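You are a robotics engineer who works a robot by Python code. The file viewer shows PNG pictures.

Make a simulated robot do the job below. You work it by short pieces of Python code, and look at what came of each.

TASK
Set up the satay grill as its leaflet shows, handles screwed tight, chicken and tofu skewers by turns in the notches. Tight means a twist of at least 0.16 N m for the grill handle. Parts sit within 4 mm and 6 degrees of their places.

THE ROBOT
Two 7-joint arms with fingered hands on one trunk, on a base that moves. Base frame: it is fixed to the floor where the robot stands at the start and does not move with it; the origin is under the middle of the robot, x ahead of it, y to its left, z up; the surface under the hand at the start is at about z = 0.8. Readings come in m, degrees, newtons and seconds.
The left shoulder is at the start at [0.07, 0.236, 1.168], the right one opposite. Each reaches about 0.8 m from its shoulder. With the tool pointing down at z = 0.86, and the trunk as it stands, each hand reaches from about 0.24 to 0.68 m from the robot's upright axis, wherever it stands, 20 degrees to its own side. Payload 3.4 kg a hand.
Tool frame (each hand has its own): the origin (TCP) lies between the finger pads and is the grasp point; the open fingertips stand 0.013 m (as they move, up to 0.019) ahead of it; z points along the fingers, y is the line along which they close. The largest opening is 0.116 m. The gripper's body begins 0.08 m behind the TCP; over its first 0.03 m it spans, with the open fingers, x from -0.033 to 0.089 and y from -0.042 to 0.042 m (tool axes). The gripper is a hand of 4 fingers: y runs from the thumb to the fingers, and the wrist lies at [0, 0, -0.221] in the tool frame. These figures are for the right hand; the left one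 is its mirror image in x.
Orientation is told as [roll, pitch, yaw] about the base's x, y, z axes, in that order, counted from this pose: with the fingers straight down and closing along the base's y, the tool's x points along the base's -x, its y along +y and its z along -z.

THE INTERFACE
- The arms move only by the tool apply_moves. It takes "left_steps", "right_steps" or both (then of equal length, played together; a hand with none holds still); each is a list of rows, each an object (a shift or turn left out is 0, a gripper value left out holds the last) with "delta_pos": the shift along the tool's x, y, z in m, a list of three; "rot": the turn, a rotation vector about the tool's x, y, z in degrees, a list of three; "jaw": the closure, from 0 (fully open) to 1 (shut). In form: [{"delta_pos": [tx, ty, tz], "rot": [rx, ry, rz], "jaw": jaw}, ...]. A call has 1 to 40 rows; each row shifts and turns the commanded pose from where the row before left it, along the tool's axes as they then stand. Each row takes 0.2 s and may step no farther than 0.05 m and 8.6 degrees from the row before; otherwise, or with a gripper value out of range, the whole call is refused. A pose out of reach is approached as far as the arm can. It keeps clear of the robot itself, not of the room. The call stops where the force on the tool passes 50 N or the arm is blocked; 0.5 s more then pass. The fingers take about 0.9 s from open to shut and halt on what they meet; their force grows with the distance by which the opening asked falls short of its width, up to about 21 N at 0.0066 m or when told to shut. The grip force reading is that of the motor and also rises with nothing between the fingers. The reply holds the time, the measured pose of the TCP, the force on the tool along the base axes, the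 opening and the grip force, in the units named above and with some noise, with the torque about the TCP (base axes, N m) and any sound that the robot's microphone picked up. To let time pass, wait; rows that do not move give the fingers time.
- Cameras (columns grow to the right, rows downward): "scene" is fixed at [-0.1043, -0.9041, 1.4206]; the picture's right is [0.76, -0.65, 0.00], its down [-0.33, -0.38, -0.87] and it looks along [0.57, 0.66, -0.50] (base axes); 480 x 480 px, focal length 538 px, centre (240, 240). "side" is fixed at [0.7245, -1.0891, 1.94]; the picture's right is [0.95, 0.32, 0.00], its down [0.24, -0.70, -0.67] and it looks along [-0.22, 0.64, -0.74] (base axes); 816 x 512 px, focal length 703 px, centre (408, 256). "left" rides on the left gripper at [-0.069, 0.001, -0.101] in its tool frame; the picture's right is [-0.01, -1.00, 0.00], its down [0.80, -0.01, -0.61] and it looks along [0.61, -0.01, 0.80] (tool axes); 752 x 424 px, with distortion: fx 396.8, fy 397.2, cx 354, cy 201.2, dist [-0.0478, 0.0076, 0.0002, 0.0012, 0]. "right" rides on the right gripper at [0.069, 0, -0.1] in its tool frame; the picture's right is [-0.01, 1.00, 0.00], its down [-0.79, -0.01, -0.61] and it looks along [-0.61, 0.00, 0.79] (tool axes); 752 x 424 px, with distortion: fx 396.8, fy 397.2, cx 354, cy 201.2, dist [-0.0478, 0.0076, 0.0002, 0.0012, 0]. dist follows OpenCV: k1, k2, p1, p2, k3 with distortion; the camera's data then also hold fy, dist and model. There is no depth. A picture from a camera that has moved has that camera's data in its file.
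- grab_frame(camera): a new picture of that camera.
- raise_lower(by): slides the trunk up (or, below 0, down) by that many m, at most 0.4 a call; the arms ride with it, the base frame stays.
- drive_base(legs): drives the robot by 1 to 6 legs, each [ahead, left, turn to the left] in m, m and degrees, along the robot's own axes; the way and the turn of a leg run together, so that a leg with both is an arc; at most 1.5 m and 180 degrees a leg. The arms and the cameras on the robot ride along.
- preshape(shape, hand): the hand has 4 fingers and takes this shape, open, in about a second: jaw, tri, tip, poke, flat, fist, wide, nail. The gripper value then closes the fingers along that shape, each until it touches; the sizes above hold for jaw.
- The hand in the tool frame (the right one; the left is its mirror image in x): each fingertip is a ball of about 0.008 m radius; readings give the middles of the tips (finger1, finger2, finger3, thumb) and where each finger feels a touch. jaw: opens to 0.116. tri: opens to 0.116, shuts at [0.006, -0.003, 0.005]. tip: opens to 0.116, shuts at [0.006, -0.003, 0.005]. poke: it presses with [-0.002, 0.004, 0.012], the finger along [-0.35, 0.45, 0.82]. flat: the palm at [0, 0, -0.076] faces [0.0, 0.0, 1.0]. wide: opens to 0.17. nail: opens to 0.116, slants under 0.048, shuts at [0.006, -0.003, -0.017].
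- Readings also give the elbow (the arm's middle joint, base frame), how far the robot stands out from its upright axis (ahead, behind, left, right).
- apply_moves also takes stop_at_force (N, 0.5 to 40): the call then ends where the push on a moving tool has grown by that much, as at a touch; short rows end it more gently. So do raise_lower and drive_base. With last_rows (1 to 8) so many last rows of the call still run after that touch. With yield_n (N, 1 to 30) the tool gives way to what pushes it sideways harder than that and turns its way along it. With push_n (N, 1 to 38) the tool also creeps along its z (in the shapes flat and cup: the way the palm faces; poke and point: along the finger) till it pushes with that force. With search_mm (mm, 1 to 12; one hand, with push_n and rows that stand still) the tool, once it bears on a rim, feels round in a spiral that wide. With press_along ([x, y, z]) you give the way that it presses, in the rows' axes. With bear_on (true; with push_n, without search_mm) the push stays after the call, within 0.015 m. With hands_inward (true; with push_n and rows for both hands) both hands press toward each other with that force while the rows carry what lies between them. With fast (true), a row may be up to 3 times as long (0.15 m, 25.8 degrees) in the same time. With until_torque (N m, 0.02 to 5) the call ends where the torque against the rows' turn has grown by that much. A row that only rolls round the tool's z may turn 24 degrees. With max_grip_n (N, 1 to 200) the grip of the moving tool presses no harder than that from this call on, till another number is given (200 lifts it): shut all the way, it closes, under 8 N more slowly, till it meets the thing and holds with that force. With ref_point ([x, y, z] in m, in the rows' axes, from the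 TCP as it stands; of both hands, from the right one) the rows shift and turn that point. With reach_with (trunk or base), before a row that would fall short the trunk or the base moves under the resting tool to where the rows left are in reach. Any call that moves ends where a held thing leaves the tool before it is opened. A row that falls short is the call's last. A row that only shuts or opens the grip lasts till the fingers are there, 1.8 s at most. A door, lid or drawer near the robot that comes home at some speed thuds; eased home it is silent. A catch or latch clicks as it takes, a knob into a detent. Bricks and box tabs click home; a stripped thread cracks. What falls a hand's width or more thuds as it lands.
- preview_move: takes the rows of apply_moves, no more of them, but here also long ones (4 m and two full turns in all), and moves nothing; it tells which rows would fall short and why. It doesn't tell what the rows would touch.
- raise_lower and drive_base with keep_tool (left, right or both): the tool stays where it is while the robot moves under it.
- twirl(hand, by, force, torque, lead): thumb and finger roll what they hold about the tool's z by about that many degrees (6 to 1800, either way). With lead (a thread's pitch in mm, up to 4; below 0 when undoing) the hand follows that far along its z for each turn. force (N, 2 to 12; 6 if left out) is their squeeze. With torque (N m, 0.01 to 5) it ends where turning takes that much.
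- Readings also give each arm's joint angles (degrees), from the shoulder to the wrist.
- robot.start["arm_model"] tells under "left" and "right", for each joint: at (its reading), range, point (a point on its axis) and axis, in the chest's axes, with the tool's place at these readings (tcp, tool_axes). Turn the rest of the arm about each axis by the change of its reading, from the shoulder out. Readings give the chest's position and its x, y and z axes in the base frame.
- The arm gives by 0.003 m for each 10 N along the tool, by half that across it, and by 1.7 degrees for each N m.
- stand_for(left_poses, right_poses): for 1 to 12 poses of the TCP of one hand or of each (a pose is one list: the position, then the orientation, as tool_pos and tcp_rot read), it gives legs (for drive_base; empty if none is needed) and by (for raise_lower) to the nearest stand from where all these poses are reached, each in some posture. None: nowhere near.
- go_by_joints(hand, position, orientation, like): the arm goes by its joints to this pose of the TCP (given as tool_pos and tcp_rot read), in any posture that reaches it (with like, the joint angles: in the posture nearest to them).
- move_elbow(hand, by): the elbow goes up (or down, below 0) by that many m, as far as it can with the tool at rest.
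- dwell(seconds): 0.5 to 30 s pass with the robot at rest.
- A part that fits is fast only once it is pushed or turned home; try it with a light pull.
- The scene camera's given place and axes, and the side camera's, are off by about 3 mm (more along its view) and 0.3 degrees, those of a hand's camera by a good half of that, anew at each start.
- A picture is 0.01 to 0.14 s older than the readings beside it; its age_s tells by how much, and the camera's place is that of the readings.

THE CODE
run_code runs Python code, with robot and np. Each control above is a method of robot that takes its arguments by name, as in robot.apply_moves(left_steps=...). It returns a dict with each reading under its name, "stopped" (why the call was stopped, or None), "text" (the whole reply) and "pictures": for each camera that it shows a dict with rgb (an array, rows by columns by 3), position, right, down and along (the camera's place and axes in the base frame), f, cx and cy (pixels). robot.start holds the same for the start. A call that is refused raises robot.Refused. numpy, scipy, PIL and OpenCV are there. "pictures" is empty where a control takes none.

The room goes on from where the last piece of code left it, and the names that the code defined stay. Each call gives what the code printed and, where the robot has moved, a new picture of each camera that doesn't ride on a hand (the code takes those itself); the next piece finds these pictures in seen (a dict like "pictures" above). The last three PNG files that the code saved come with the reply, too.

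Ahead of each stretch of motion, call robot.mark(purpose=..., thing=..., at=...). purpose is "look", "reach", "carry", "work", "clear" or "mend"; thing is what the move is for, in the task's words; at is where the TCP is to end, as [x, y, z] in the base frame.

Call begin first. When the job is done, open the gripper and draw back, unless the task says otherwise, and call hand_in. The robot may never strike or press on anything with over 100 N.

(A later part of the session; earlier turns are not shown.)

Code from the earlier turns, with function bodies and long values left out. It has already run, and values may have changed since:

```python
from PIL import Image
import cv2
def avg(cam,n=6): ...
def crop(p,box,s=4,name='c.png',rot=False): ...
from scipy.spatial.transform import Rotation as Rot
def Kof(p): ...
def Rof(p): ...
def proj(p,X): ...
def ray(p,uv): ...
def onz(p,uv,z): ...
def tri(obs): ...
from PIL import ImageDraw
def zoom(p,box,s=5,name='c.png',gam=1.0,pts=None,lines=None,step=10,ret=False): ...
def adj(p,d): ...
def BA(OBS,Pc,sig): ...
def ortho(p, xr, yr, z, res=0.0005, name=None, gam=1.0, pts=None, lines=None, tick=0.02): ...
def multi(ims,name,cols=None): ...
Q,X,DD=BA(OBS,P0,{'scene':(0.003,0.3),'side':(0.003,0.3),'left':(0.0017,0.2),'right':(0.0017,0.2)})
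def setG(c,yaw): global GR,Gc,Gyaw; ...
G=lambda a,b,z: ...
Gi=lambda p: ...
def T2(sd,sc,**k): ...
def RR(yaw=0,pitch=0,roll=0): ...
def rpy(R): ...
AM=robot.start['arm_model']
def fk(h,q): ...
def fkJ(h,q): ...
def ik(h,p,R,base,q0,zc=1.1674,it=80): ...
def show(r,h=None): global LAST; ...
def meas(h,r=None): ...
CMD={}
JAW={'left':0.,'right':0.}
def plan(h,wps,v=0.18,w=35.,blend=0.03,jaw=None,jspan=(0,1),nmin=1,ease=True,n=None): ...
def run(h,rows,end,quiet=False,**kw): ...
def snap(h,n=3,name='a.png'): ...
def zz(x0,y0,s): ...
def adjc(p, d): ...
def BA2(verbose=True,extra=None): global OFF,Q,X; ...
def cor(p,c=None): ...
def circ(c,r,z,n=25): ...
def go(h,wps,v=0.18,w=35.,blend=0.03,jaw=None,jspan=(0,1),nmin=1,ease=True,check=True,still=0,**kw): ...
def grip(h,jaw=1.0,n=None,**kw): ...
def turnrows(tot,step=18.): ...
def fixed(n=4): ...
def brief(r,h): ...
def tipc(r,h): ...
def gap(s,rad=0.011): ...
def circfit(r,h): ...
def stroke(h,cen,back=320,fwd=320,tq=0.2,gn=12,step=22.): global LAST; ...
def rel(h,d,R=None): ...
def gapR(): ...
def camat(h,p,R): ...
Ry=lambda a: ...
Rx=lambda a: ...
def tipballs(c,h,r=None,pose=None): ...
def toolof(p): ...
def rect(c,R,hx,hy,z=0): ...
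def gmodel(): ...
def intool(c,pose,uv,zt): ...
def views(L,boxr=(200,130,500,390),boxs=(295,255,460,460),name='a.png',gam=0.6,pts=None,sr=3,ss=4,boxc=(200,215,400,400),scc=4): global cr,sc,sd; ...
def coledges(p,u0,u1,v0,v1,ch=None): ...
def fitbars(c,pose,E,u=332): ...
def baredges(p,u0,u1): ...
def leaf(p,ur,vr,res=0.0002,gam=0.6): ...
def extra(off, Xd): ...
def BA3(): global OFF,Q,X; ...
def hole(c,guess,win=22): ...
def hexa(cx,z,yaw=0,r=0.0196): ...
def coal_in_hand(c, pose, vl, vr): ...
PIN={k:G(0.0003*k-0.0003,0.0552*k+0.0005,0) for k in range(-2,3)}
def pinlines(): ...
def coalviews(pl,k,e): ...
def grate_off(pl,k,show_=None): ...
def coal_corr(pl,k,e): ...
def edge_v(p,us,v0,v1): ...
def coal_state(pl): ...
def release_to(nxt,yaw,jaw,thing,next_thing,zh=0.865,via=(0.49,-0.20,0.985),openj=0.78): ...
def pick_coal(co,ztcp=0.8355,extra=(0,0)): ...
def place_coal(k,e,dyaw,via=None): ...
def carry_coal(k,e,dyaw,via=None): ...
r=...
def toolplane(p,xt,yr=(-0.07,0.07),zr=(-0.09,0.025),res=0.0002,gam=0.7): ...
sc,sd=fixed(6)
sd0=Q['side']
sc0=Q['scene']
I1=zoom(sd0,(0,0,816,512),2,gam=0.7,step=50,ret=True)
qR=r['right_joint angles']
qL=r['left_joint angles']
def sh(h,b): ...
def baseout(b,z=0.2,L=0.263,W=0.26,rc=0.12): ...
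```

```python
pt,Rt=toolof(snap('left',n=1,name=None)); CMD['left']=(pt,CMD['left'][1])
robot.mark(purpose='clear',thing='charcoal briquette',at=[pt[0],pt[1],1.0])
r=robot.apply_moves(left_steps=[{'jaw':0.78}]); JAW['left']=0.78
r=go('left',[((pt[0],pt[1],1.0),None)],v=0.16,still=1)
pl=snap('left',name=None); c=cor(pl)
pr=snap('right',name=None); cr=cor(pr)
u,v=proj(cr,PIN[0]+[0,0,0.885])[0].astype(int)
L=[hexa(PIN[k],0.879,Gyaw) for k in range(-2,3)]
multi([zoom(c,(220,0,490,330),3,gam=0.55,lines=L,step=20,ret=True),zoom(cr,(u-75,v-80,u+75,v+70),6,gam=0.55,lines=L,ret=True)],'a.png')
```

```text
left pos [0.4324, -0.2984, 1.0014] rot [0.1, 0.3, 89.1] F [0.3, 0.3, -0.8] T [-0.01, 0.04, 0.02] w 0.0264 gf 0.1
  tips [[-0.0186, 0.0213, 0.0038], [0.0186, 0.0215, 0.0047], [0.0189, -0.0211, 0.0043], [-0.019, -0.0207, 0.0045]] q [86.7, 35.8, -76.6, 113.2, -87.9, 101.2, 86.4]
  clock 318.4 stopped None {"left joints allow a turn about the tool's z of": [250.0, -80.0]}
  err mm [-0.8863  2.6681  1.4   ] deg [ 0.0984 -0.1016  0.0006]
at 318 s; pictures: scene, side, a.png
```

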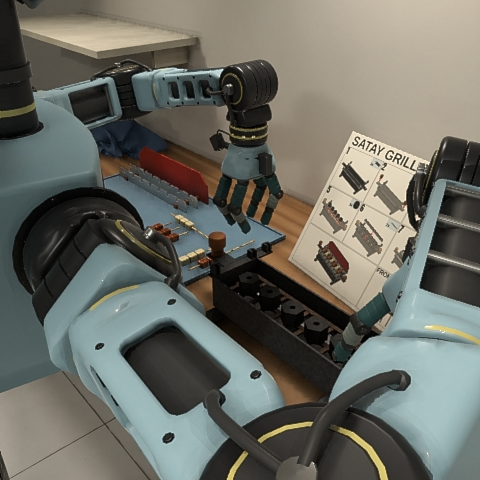

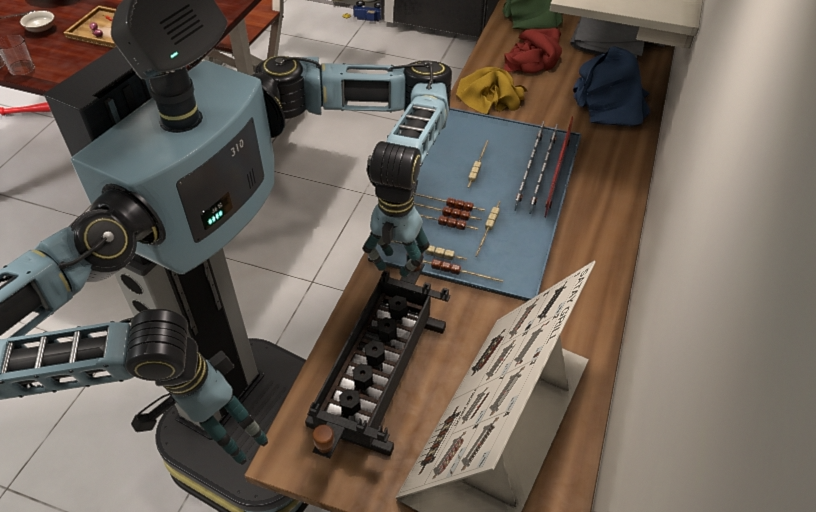

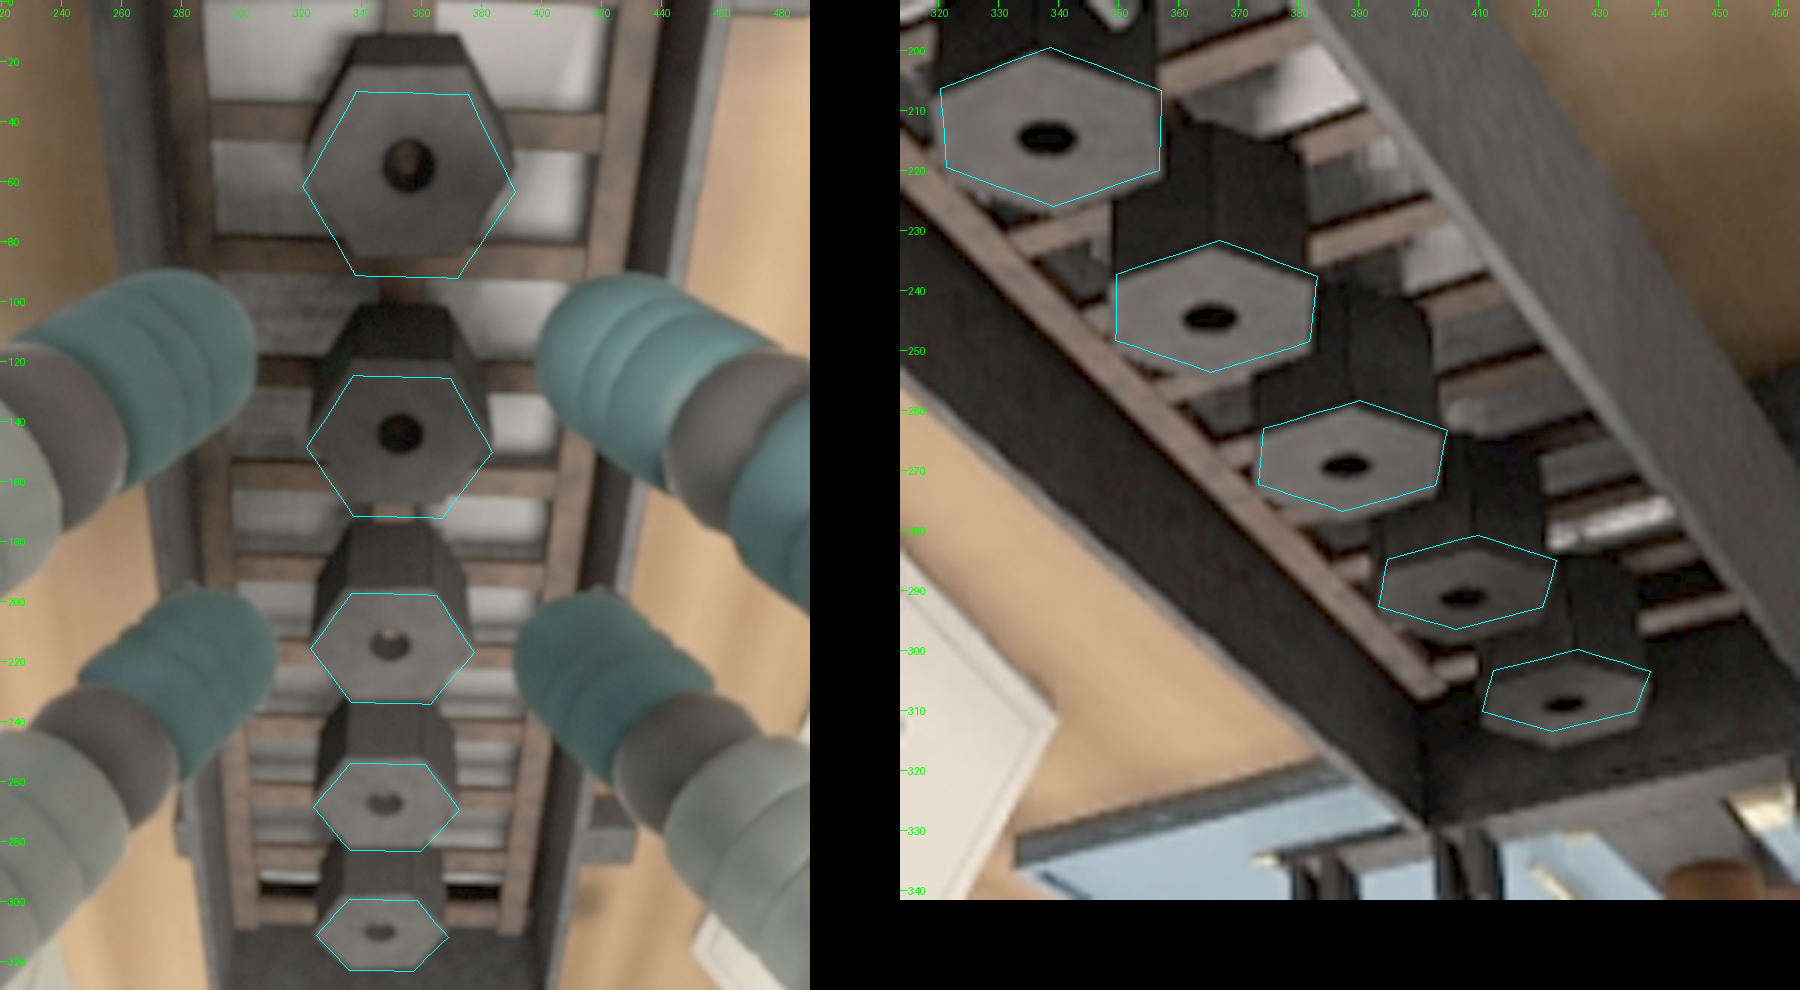

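```python
PL_top=snap('left',n=8,name=None); PR_top=snap('right',n=8,name=None)
c=cor(PL_top); cr=cor(PR_top)
SL=[]
for a in (-0.0425,0.043,0.08):
    for s in (-1,1):
        SL.append([G(a,s*0.14,0.887),G(a,s*0.161,0.887),G(a,s*0.161,0.903)])
Image.fromarray(np.vstack([(255*(PL_top['rgb']/255.)**0.6).astype(np.uint8),(255*(PR_top['rgb']/255.)**0.6).astype(np.uint8)])).save('b.png')
print([proj(c,l[1]).round(0) for l in SL]); print([proj(cr,l[1]).round(0) for l in SL])
multi([zoom(c,(250,300,500,400),7,gam=0.55,lines=SL,ret=True)],'a.png')
multi([zoom(cr,(170,130,420,290),4,gam=0.55,lines=SL,ret=True,step=20),zoom(cr,(360,290,520,370),5,gam=0.55,lines=SL,ret=True)],'c.png')
```

```text
[array([[303., 351.]]), array([[267., -41.]]), array([[392., 352.]]), array([[451., -35.]]), array([[430., 353.]]), array([[529., -32.]])]
[array([[351., 170.]]), array([[469., 320.]]), array([[267., 203.]]), array([[410., 333.]]), array([[235., 216.]]), array([[386., 338.]])]
at 318 s; pictures: b.png, a.png, c.png
```

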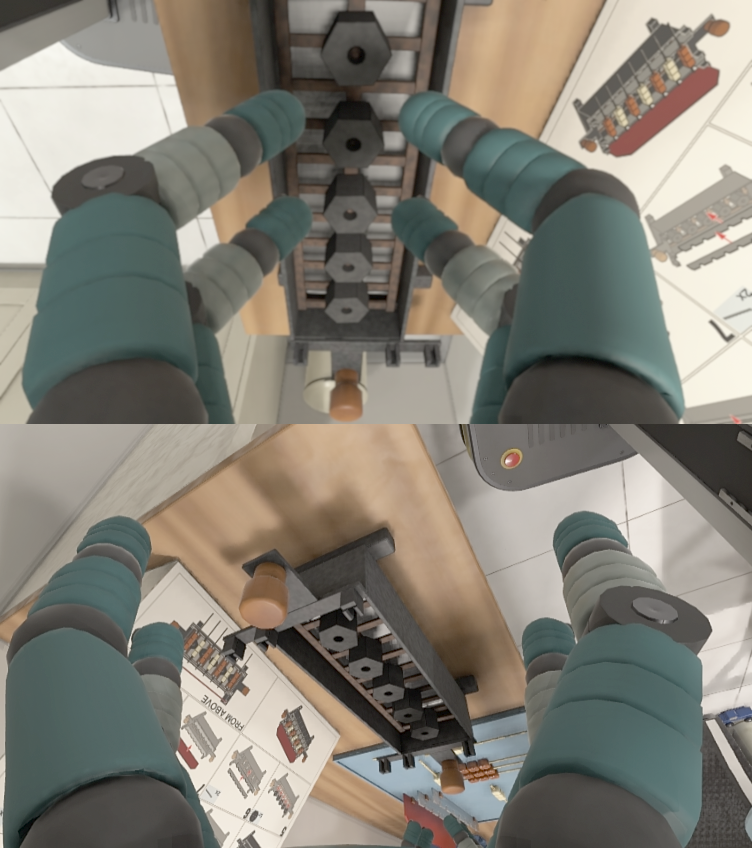

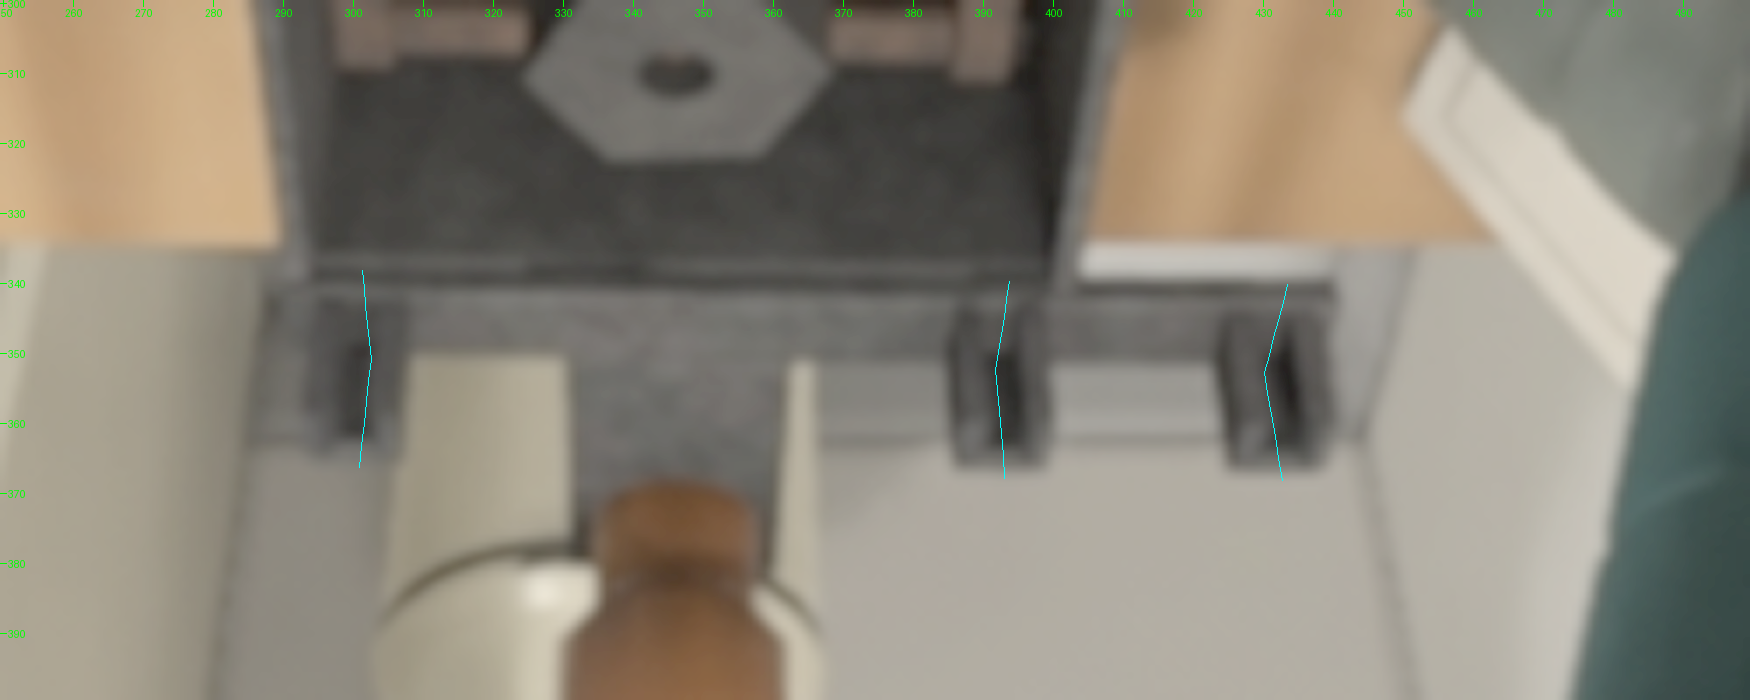

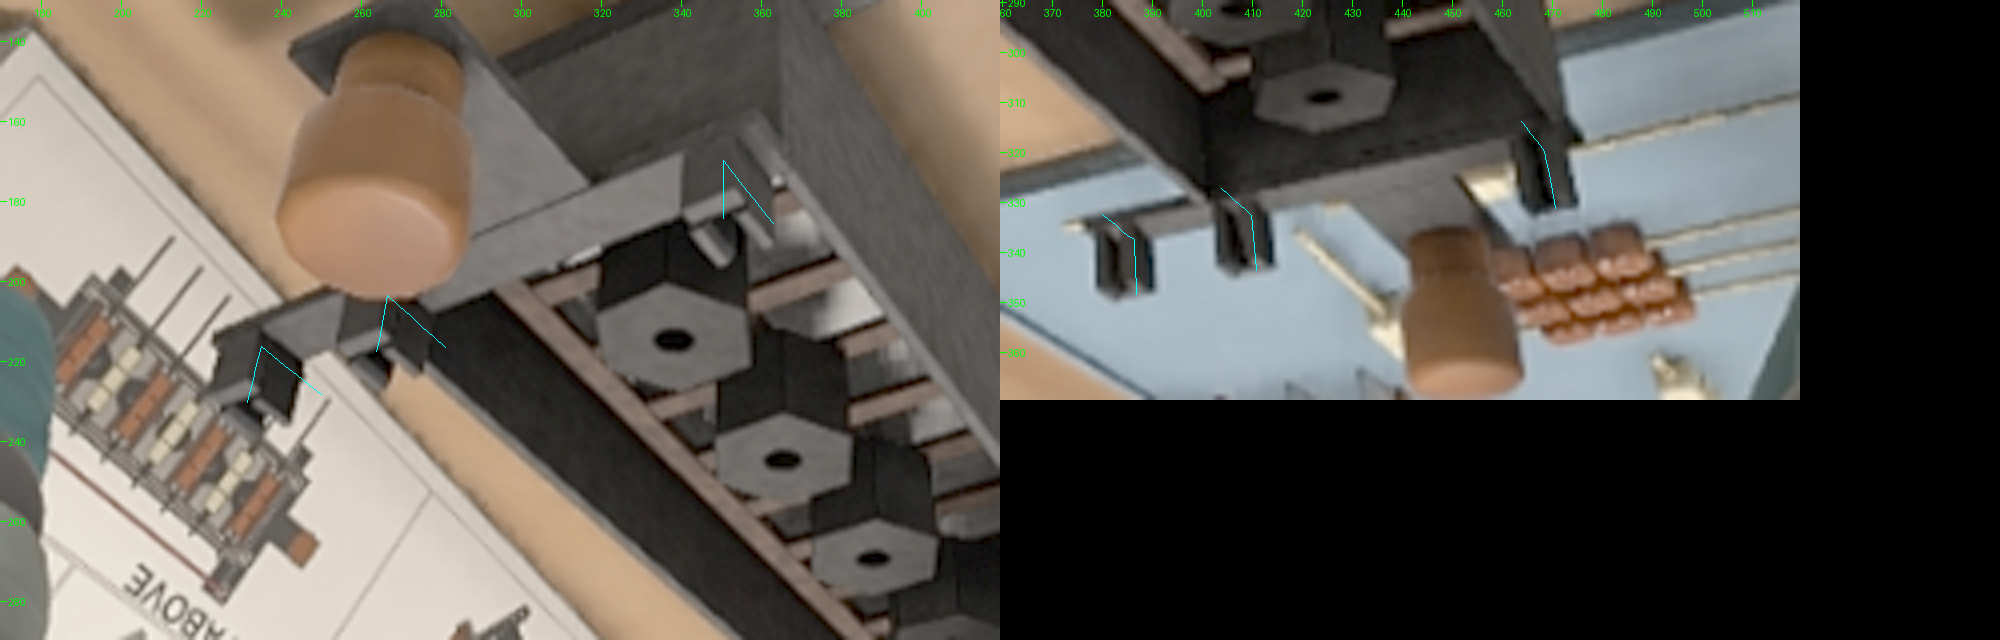

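```python
def legs_to(b0,stands):
    out=[]; b=np.array(b0,float)
    for s in stands:
        s=np.array(s,float); th=s[2]-b[2]; a=np.radians(b[2]+th/2); d=s[:2]-b[:2]
        k=1 if abs(th)<1e-3 else np.radians(th/2)/np.sin(np.radians(th/2))
        out.append([float(k*(np.cos(a)*d[0]+np.sin(a)*d[1])),float(k*(-np.sin(a)*d[0]+np.cos(a)*d[1])),float(th)]); b=s
    return out
b0=r['robot x, y, heading']; legs=legs_to(b0,[(-0.005,-0.06,7.5),(0.005,0.19,25)]); print(b0,legs)
robot.mark(purpose='reach',thing='wind screen',at=[0.646,0.257,0.878])
r=robot.drive_base(legs=legs)
print(r['text'])
pl=snap('left',name=None); pr=snap('right',name=None)
CMD['left']=toolof(pl); CMD['right']=toolof(pr)
Image.fromarray(np.vstack([pl['rgb'],pr['rgb']])).save('a.png')
```

```text
[0.0236, -0.3142, -10.3] [[-0.03494247253636586, 0.25444737396523964, 17.8], [0.07986784013739806, 0.23813875072328441, 17.5]]
clock: 322.4
left_tool_pos: [0.323, 0.4385, 1.0017]
left_tcp_rot: [0.2, 0.3, 124.4]
left_contact_force: [-0.6, 0.3, -0.5]
left_ft_torque: [-0.02, -0.01, -0.02]
left_grip_width: 0.0264
left_gripper_force: 0.0
left_shape: jaw
left_fingertips: [[-0.0186, 0.0213, 0.0038], [0.0186, 0.0215, 0.0047], [0.0189, -0.0211, 0.0043], [-0.019, -0.0207, 0.0045]]
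left_joint angles: [86.7, 35.7, -76.6, 113.1, -87.9, 101.2, 86.5]
left_elbow: [0.1137, 0.6582, 1.1605]
right_tool_pos: [0.45, 0.0496, 1.03]
right_tcp_rot: [-0.3, -11.9, 95.2]
right_contact_force: [-0.5, 0.6, -0.3]
right_ft_torque: [-0.01, 0.0, -0.04]
right_grip_width: 0.1161
right_gripper_force: 0.0
right_shape: tip
right_fingertips: [[0.0187, 0.066, 0.0051], [-0.0183, 0.0659, 0.0041], [-0.0191, -0.0663, 0.0046], [0.0191, -0.066, 0.005]]
right_joint angles: [45.4, 98.5, -31.5, 129.4, -69.9, 87.1, 55.4]
right_elbow: [0.2763, -0.2426, 1.203]
trunk travel left (down, up): [-0.675, 0.265]
robot x, y, heading: [-0.0056, 0.1891, 25.5]
stands out: [0.466, 0.263, 0.437, 0.579]
chest position: [-0.0009, 0.1869, 1.1681]
chest axes: [[0.903, 0.4296, -0.0019], [-0.4296, 0.903, 0.0014], [0.0023, -0.0004, 1.0]]
at 322 s; pictures: scene, side, a.png
```

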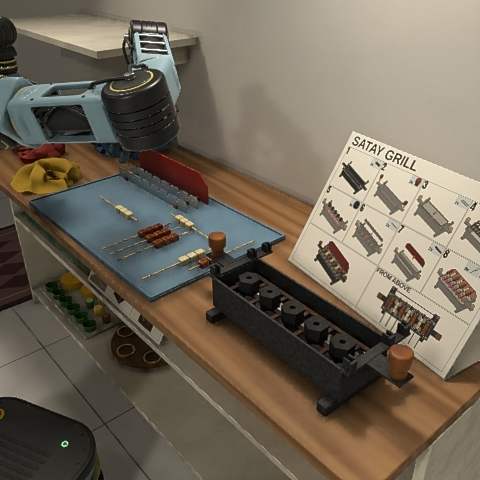

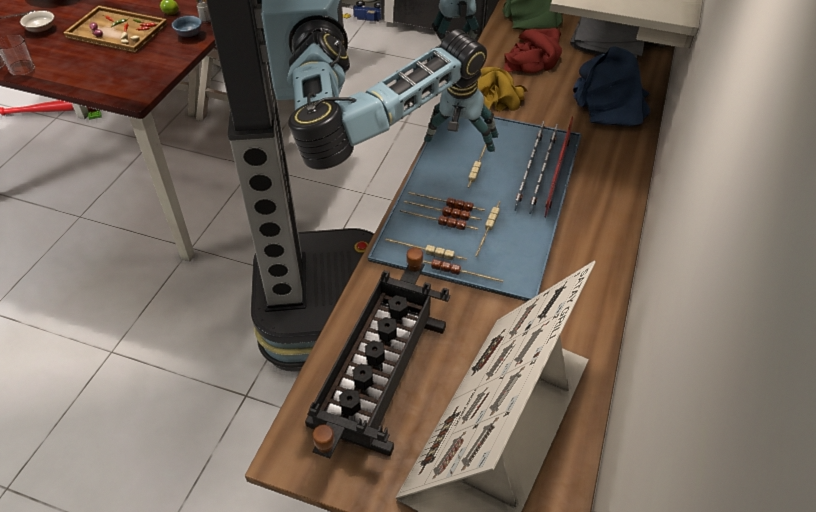

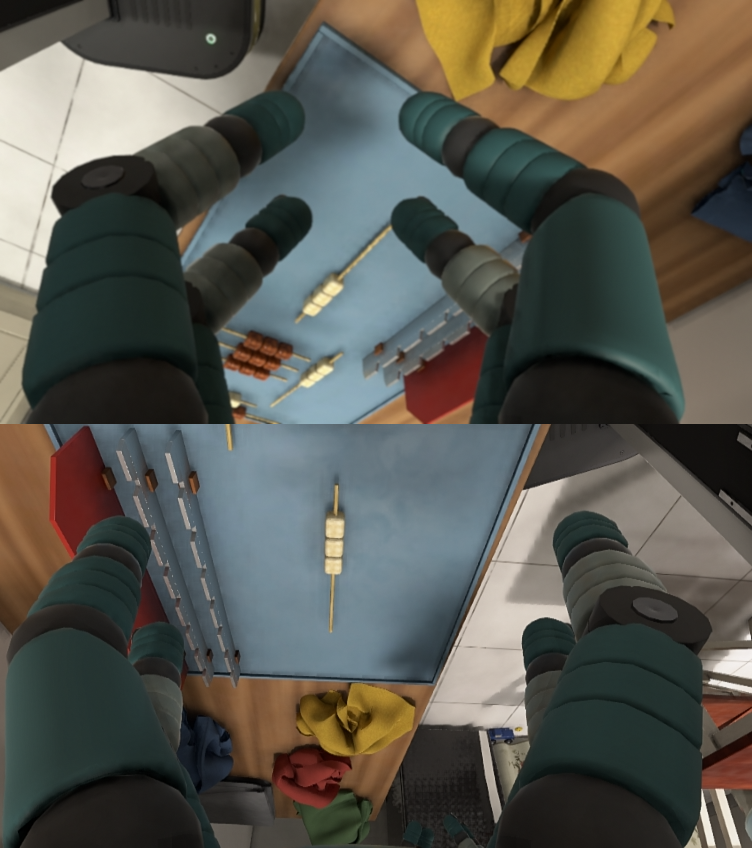

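```python
PLb=snap('left',n=8,name=None); PRb=snap('right',n=8,name=None); SCb,SDb=fixed(8)
cl=cor(PLb); cr=cor(PRb)
def plate(cx,cy,yaw,L,z0,z1,ch=None,chz=None):
    a=np.radians(yaw); d=np.array([-np.sin(a),np.cos(a),0]); c=np.array([cx,cy,0])
    if ch is None: P=[(-L/2,z0),(-L/2,z1),(L/2,z1),(L/2,z0),(-L/2,z0)]
    else: P=[(-L/2,z0),(-L/2,chz),(-L/2+ch,z1),(L/2-ch,z1),(L/2,chz),(L/2,z0),(-L/2,z0)]
    return [c+d*s+[0,0,z] for s,z in P]
LL=[plate(0.576,0.257,0.6,0.319,0.810,0.841),plate(0.612,0.257,0.6,0.319,0.810,0.841),plate(0.646,0.257,0.6,0.319,0.810,0.893,0.045,0.867)]
multi([zoom(cr,(40,0,260,275),4,gam=0.6,lines=LL,ret=True,step=20),zoom(cl,(350,300,500,424),7,gam=0.6,lines=LL,ret=True)],'a.png')
multi([zoom(SDb,(495,105,595,230),7,gam=0.7,lines=LL,ret=True),zoom(SCb,(110,140,220,215),9,gam=0.7,lines=LL,ret=True)],'b.png')
zoom(cr,(40,0,260,275),5,name='c.png',gam=0.6,step=10)
```

```text
at 322 s; pictures: b.png, c.png
```

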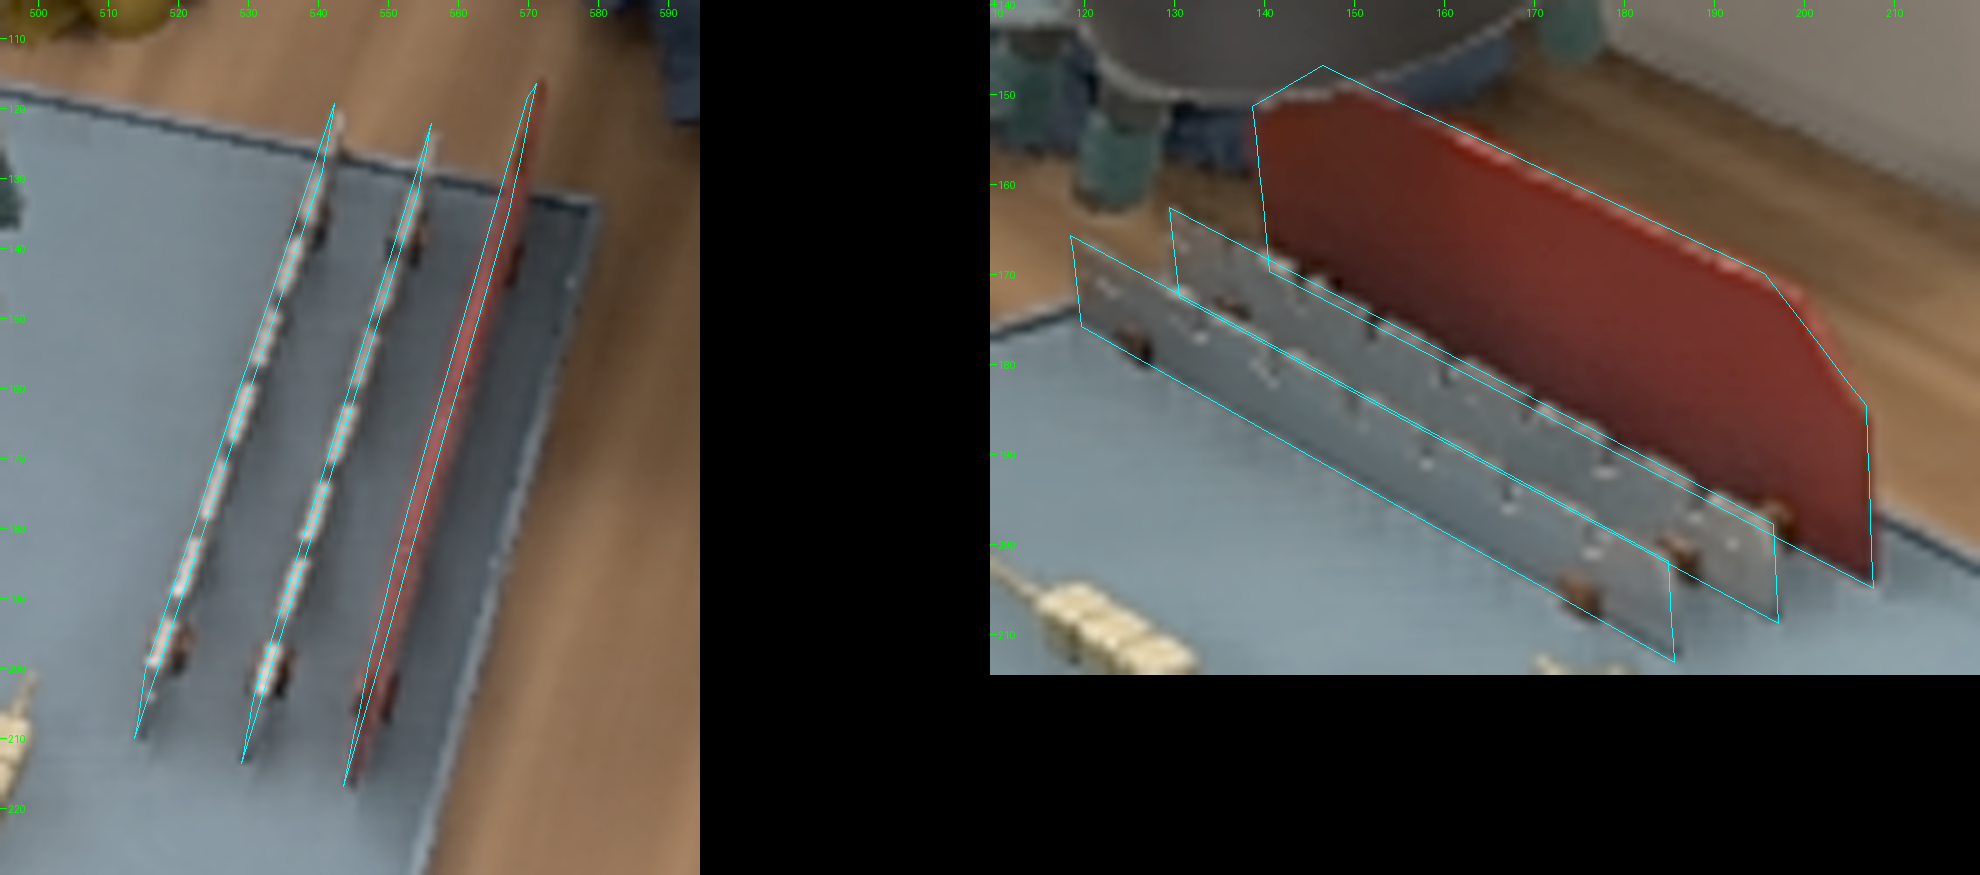

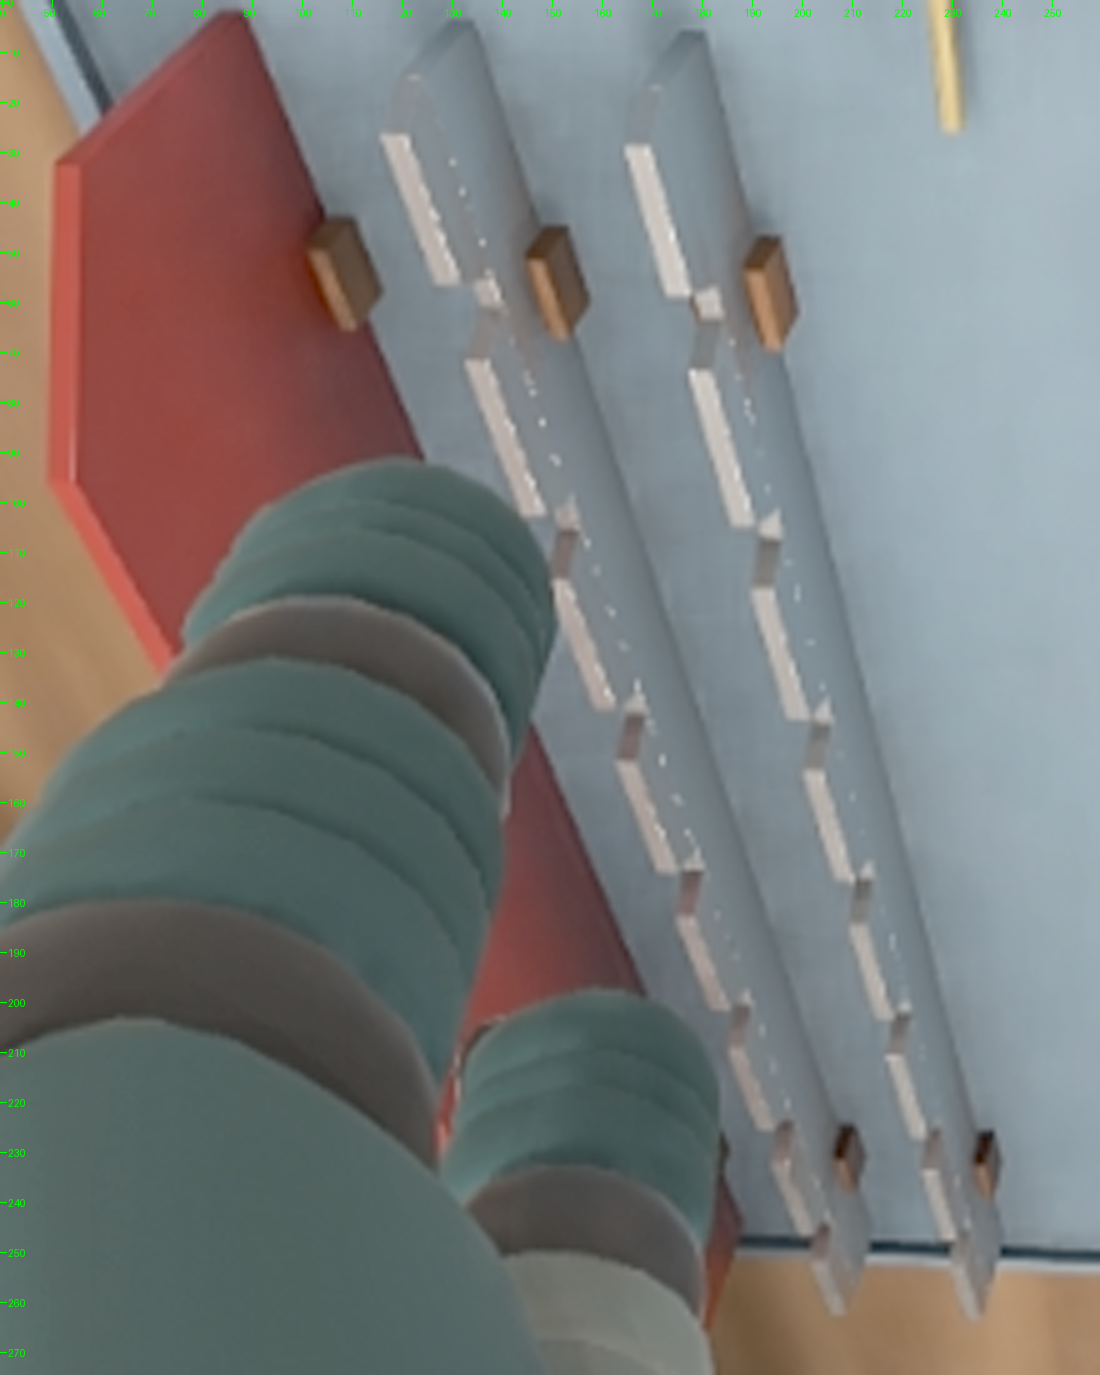

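```python
def vplane(c,cx,cy,yaw,sr=(-0.18,0.18),zr=(0.80,0.90),res=0.0002,gam=0.6,tick=0.01):
    a=np.radians(yaw); d=np.array([-np.sin(a),np.cos(a),0]); o=np.array([cx,cy,0])
    ss=np.arange(sr[0],sr[1],res); zs=np.arange(zr[1],zr[0],-res); S,Z=np.meshgrid(ss,zs)
    P=o+S.ravel()[:,None]*d+Z.ravel()[:,None]*np.array([0,0,1.])
    uv=proj(c,P).astype(np.float32)
    im=cv2.remap(c['rgb'],uv[:,0].reshape(S.shape),uv[:,1].reshape(S.shape),cv2.INTER_CUBIC)
    I=Image.fromarray((255*(im/255.)**gam).astype(np.uint8)); D=ImageDraw.Draw(I)
    for s in np.arange(np.ceil(sr[0]/tick)*tick,sr[1],tick):
        u=(s-sr[0])/res; D.line([(u,0),(u,8)],fill=(0,255,0)); D.line([(u,I.height-8),(u,I.height)],fill=(0,255,0)); D.text((u-10,9),'%.0f'%(s*1000),fill=(0,255,0))
    for z in np.arange(np.ceil(zr[0]/tick)*tick,zr[1],tick):
        v=(zr[1]-z)/res; D.line([(0,v),(8,v)],fill=(0,255,0)); D.text((10,v-5),'%.0f'%(z*1000),fill=(0,255,0))
    return I
# tooth tops as the right camera sees them
ims=[ortho(cr,(0.56,0.66),(0.08,0.44),0.841,res=0.0002,gam=0.6,tick=0.01),ortho(cr,(0.56,0.66),(0.08,0.44),0.810,res=0.0002,gam=0.6,tick=0.01),ortho(cor(PLb),(0.56,0.66),(0.08,0.44),0.841,res=0.0002,gam=0.6,tick=0.01)]
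multi(ims,'a.png',cols=1)
multi([vplane(cr,0.5745,0.257,0.6,zr=(0.80,0.855)),vplane(cl,0.5745,0.257,0.6,zr=(0.80,0.855)),vplane(SCb,0.5745,0.257,0.6,zr=(0.80,0.855))],'b.png',cols=1)
multi([vplane(cr,0.645,0.257,0.6),vplane(cl,0.645,0.257,0.6),vplane(SCb,0.645,0.257,0.6)],'c.png',cols=1)
```

```text
at 322 s; pictures: a.png, b.png, c.png
```

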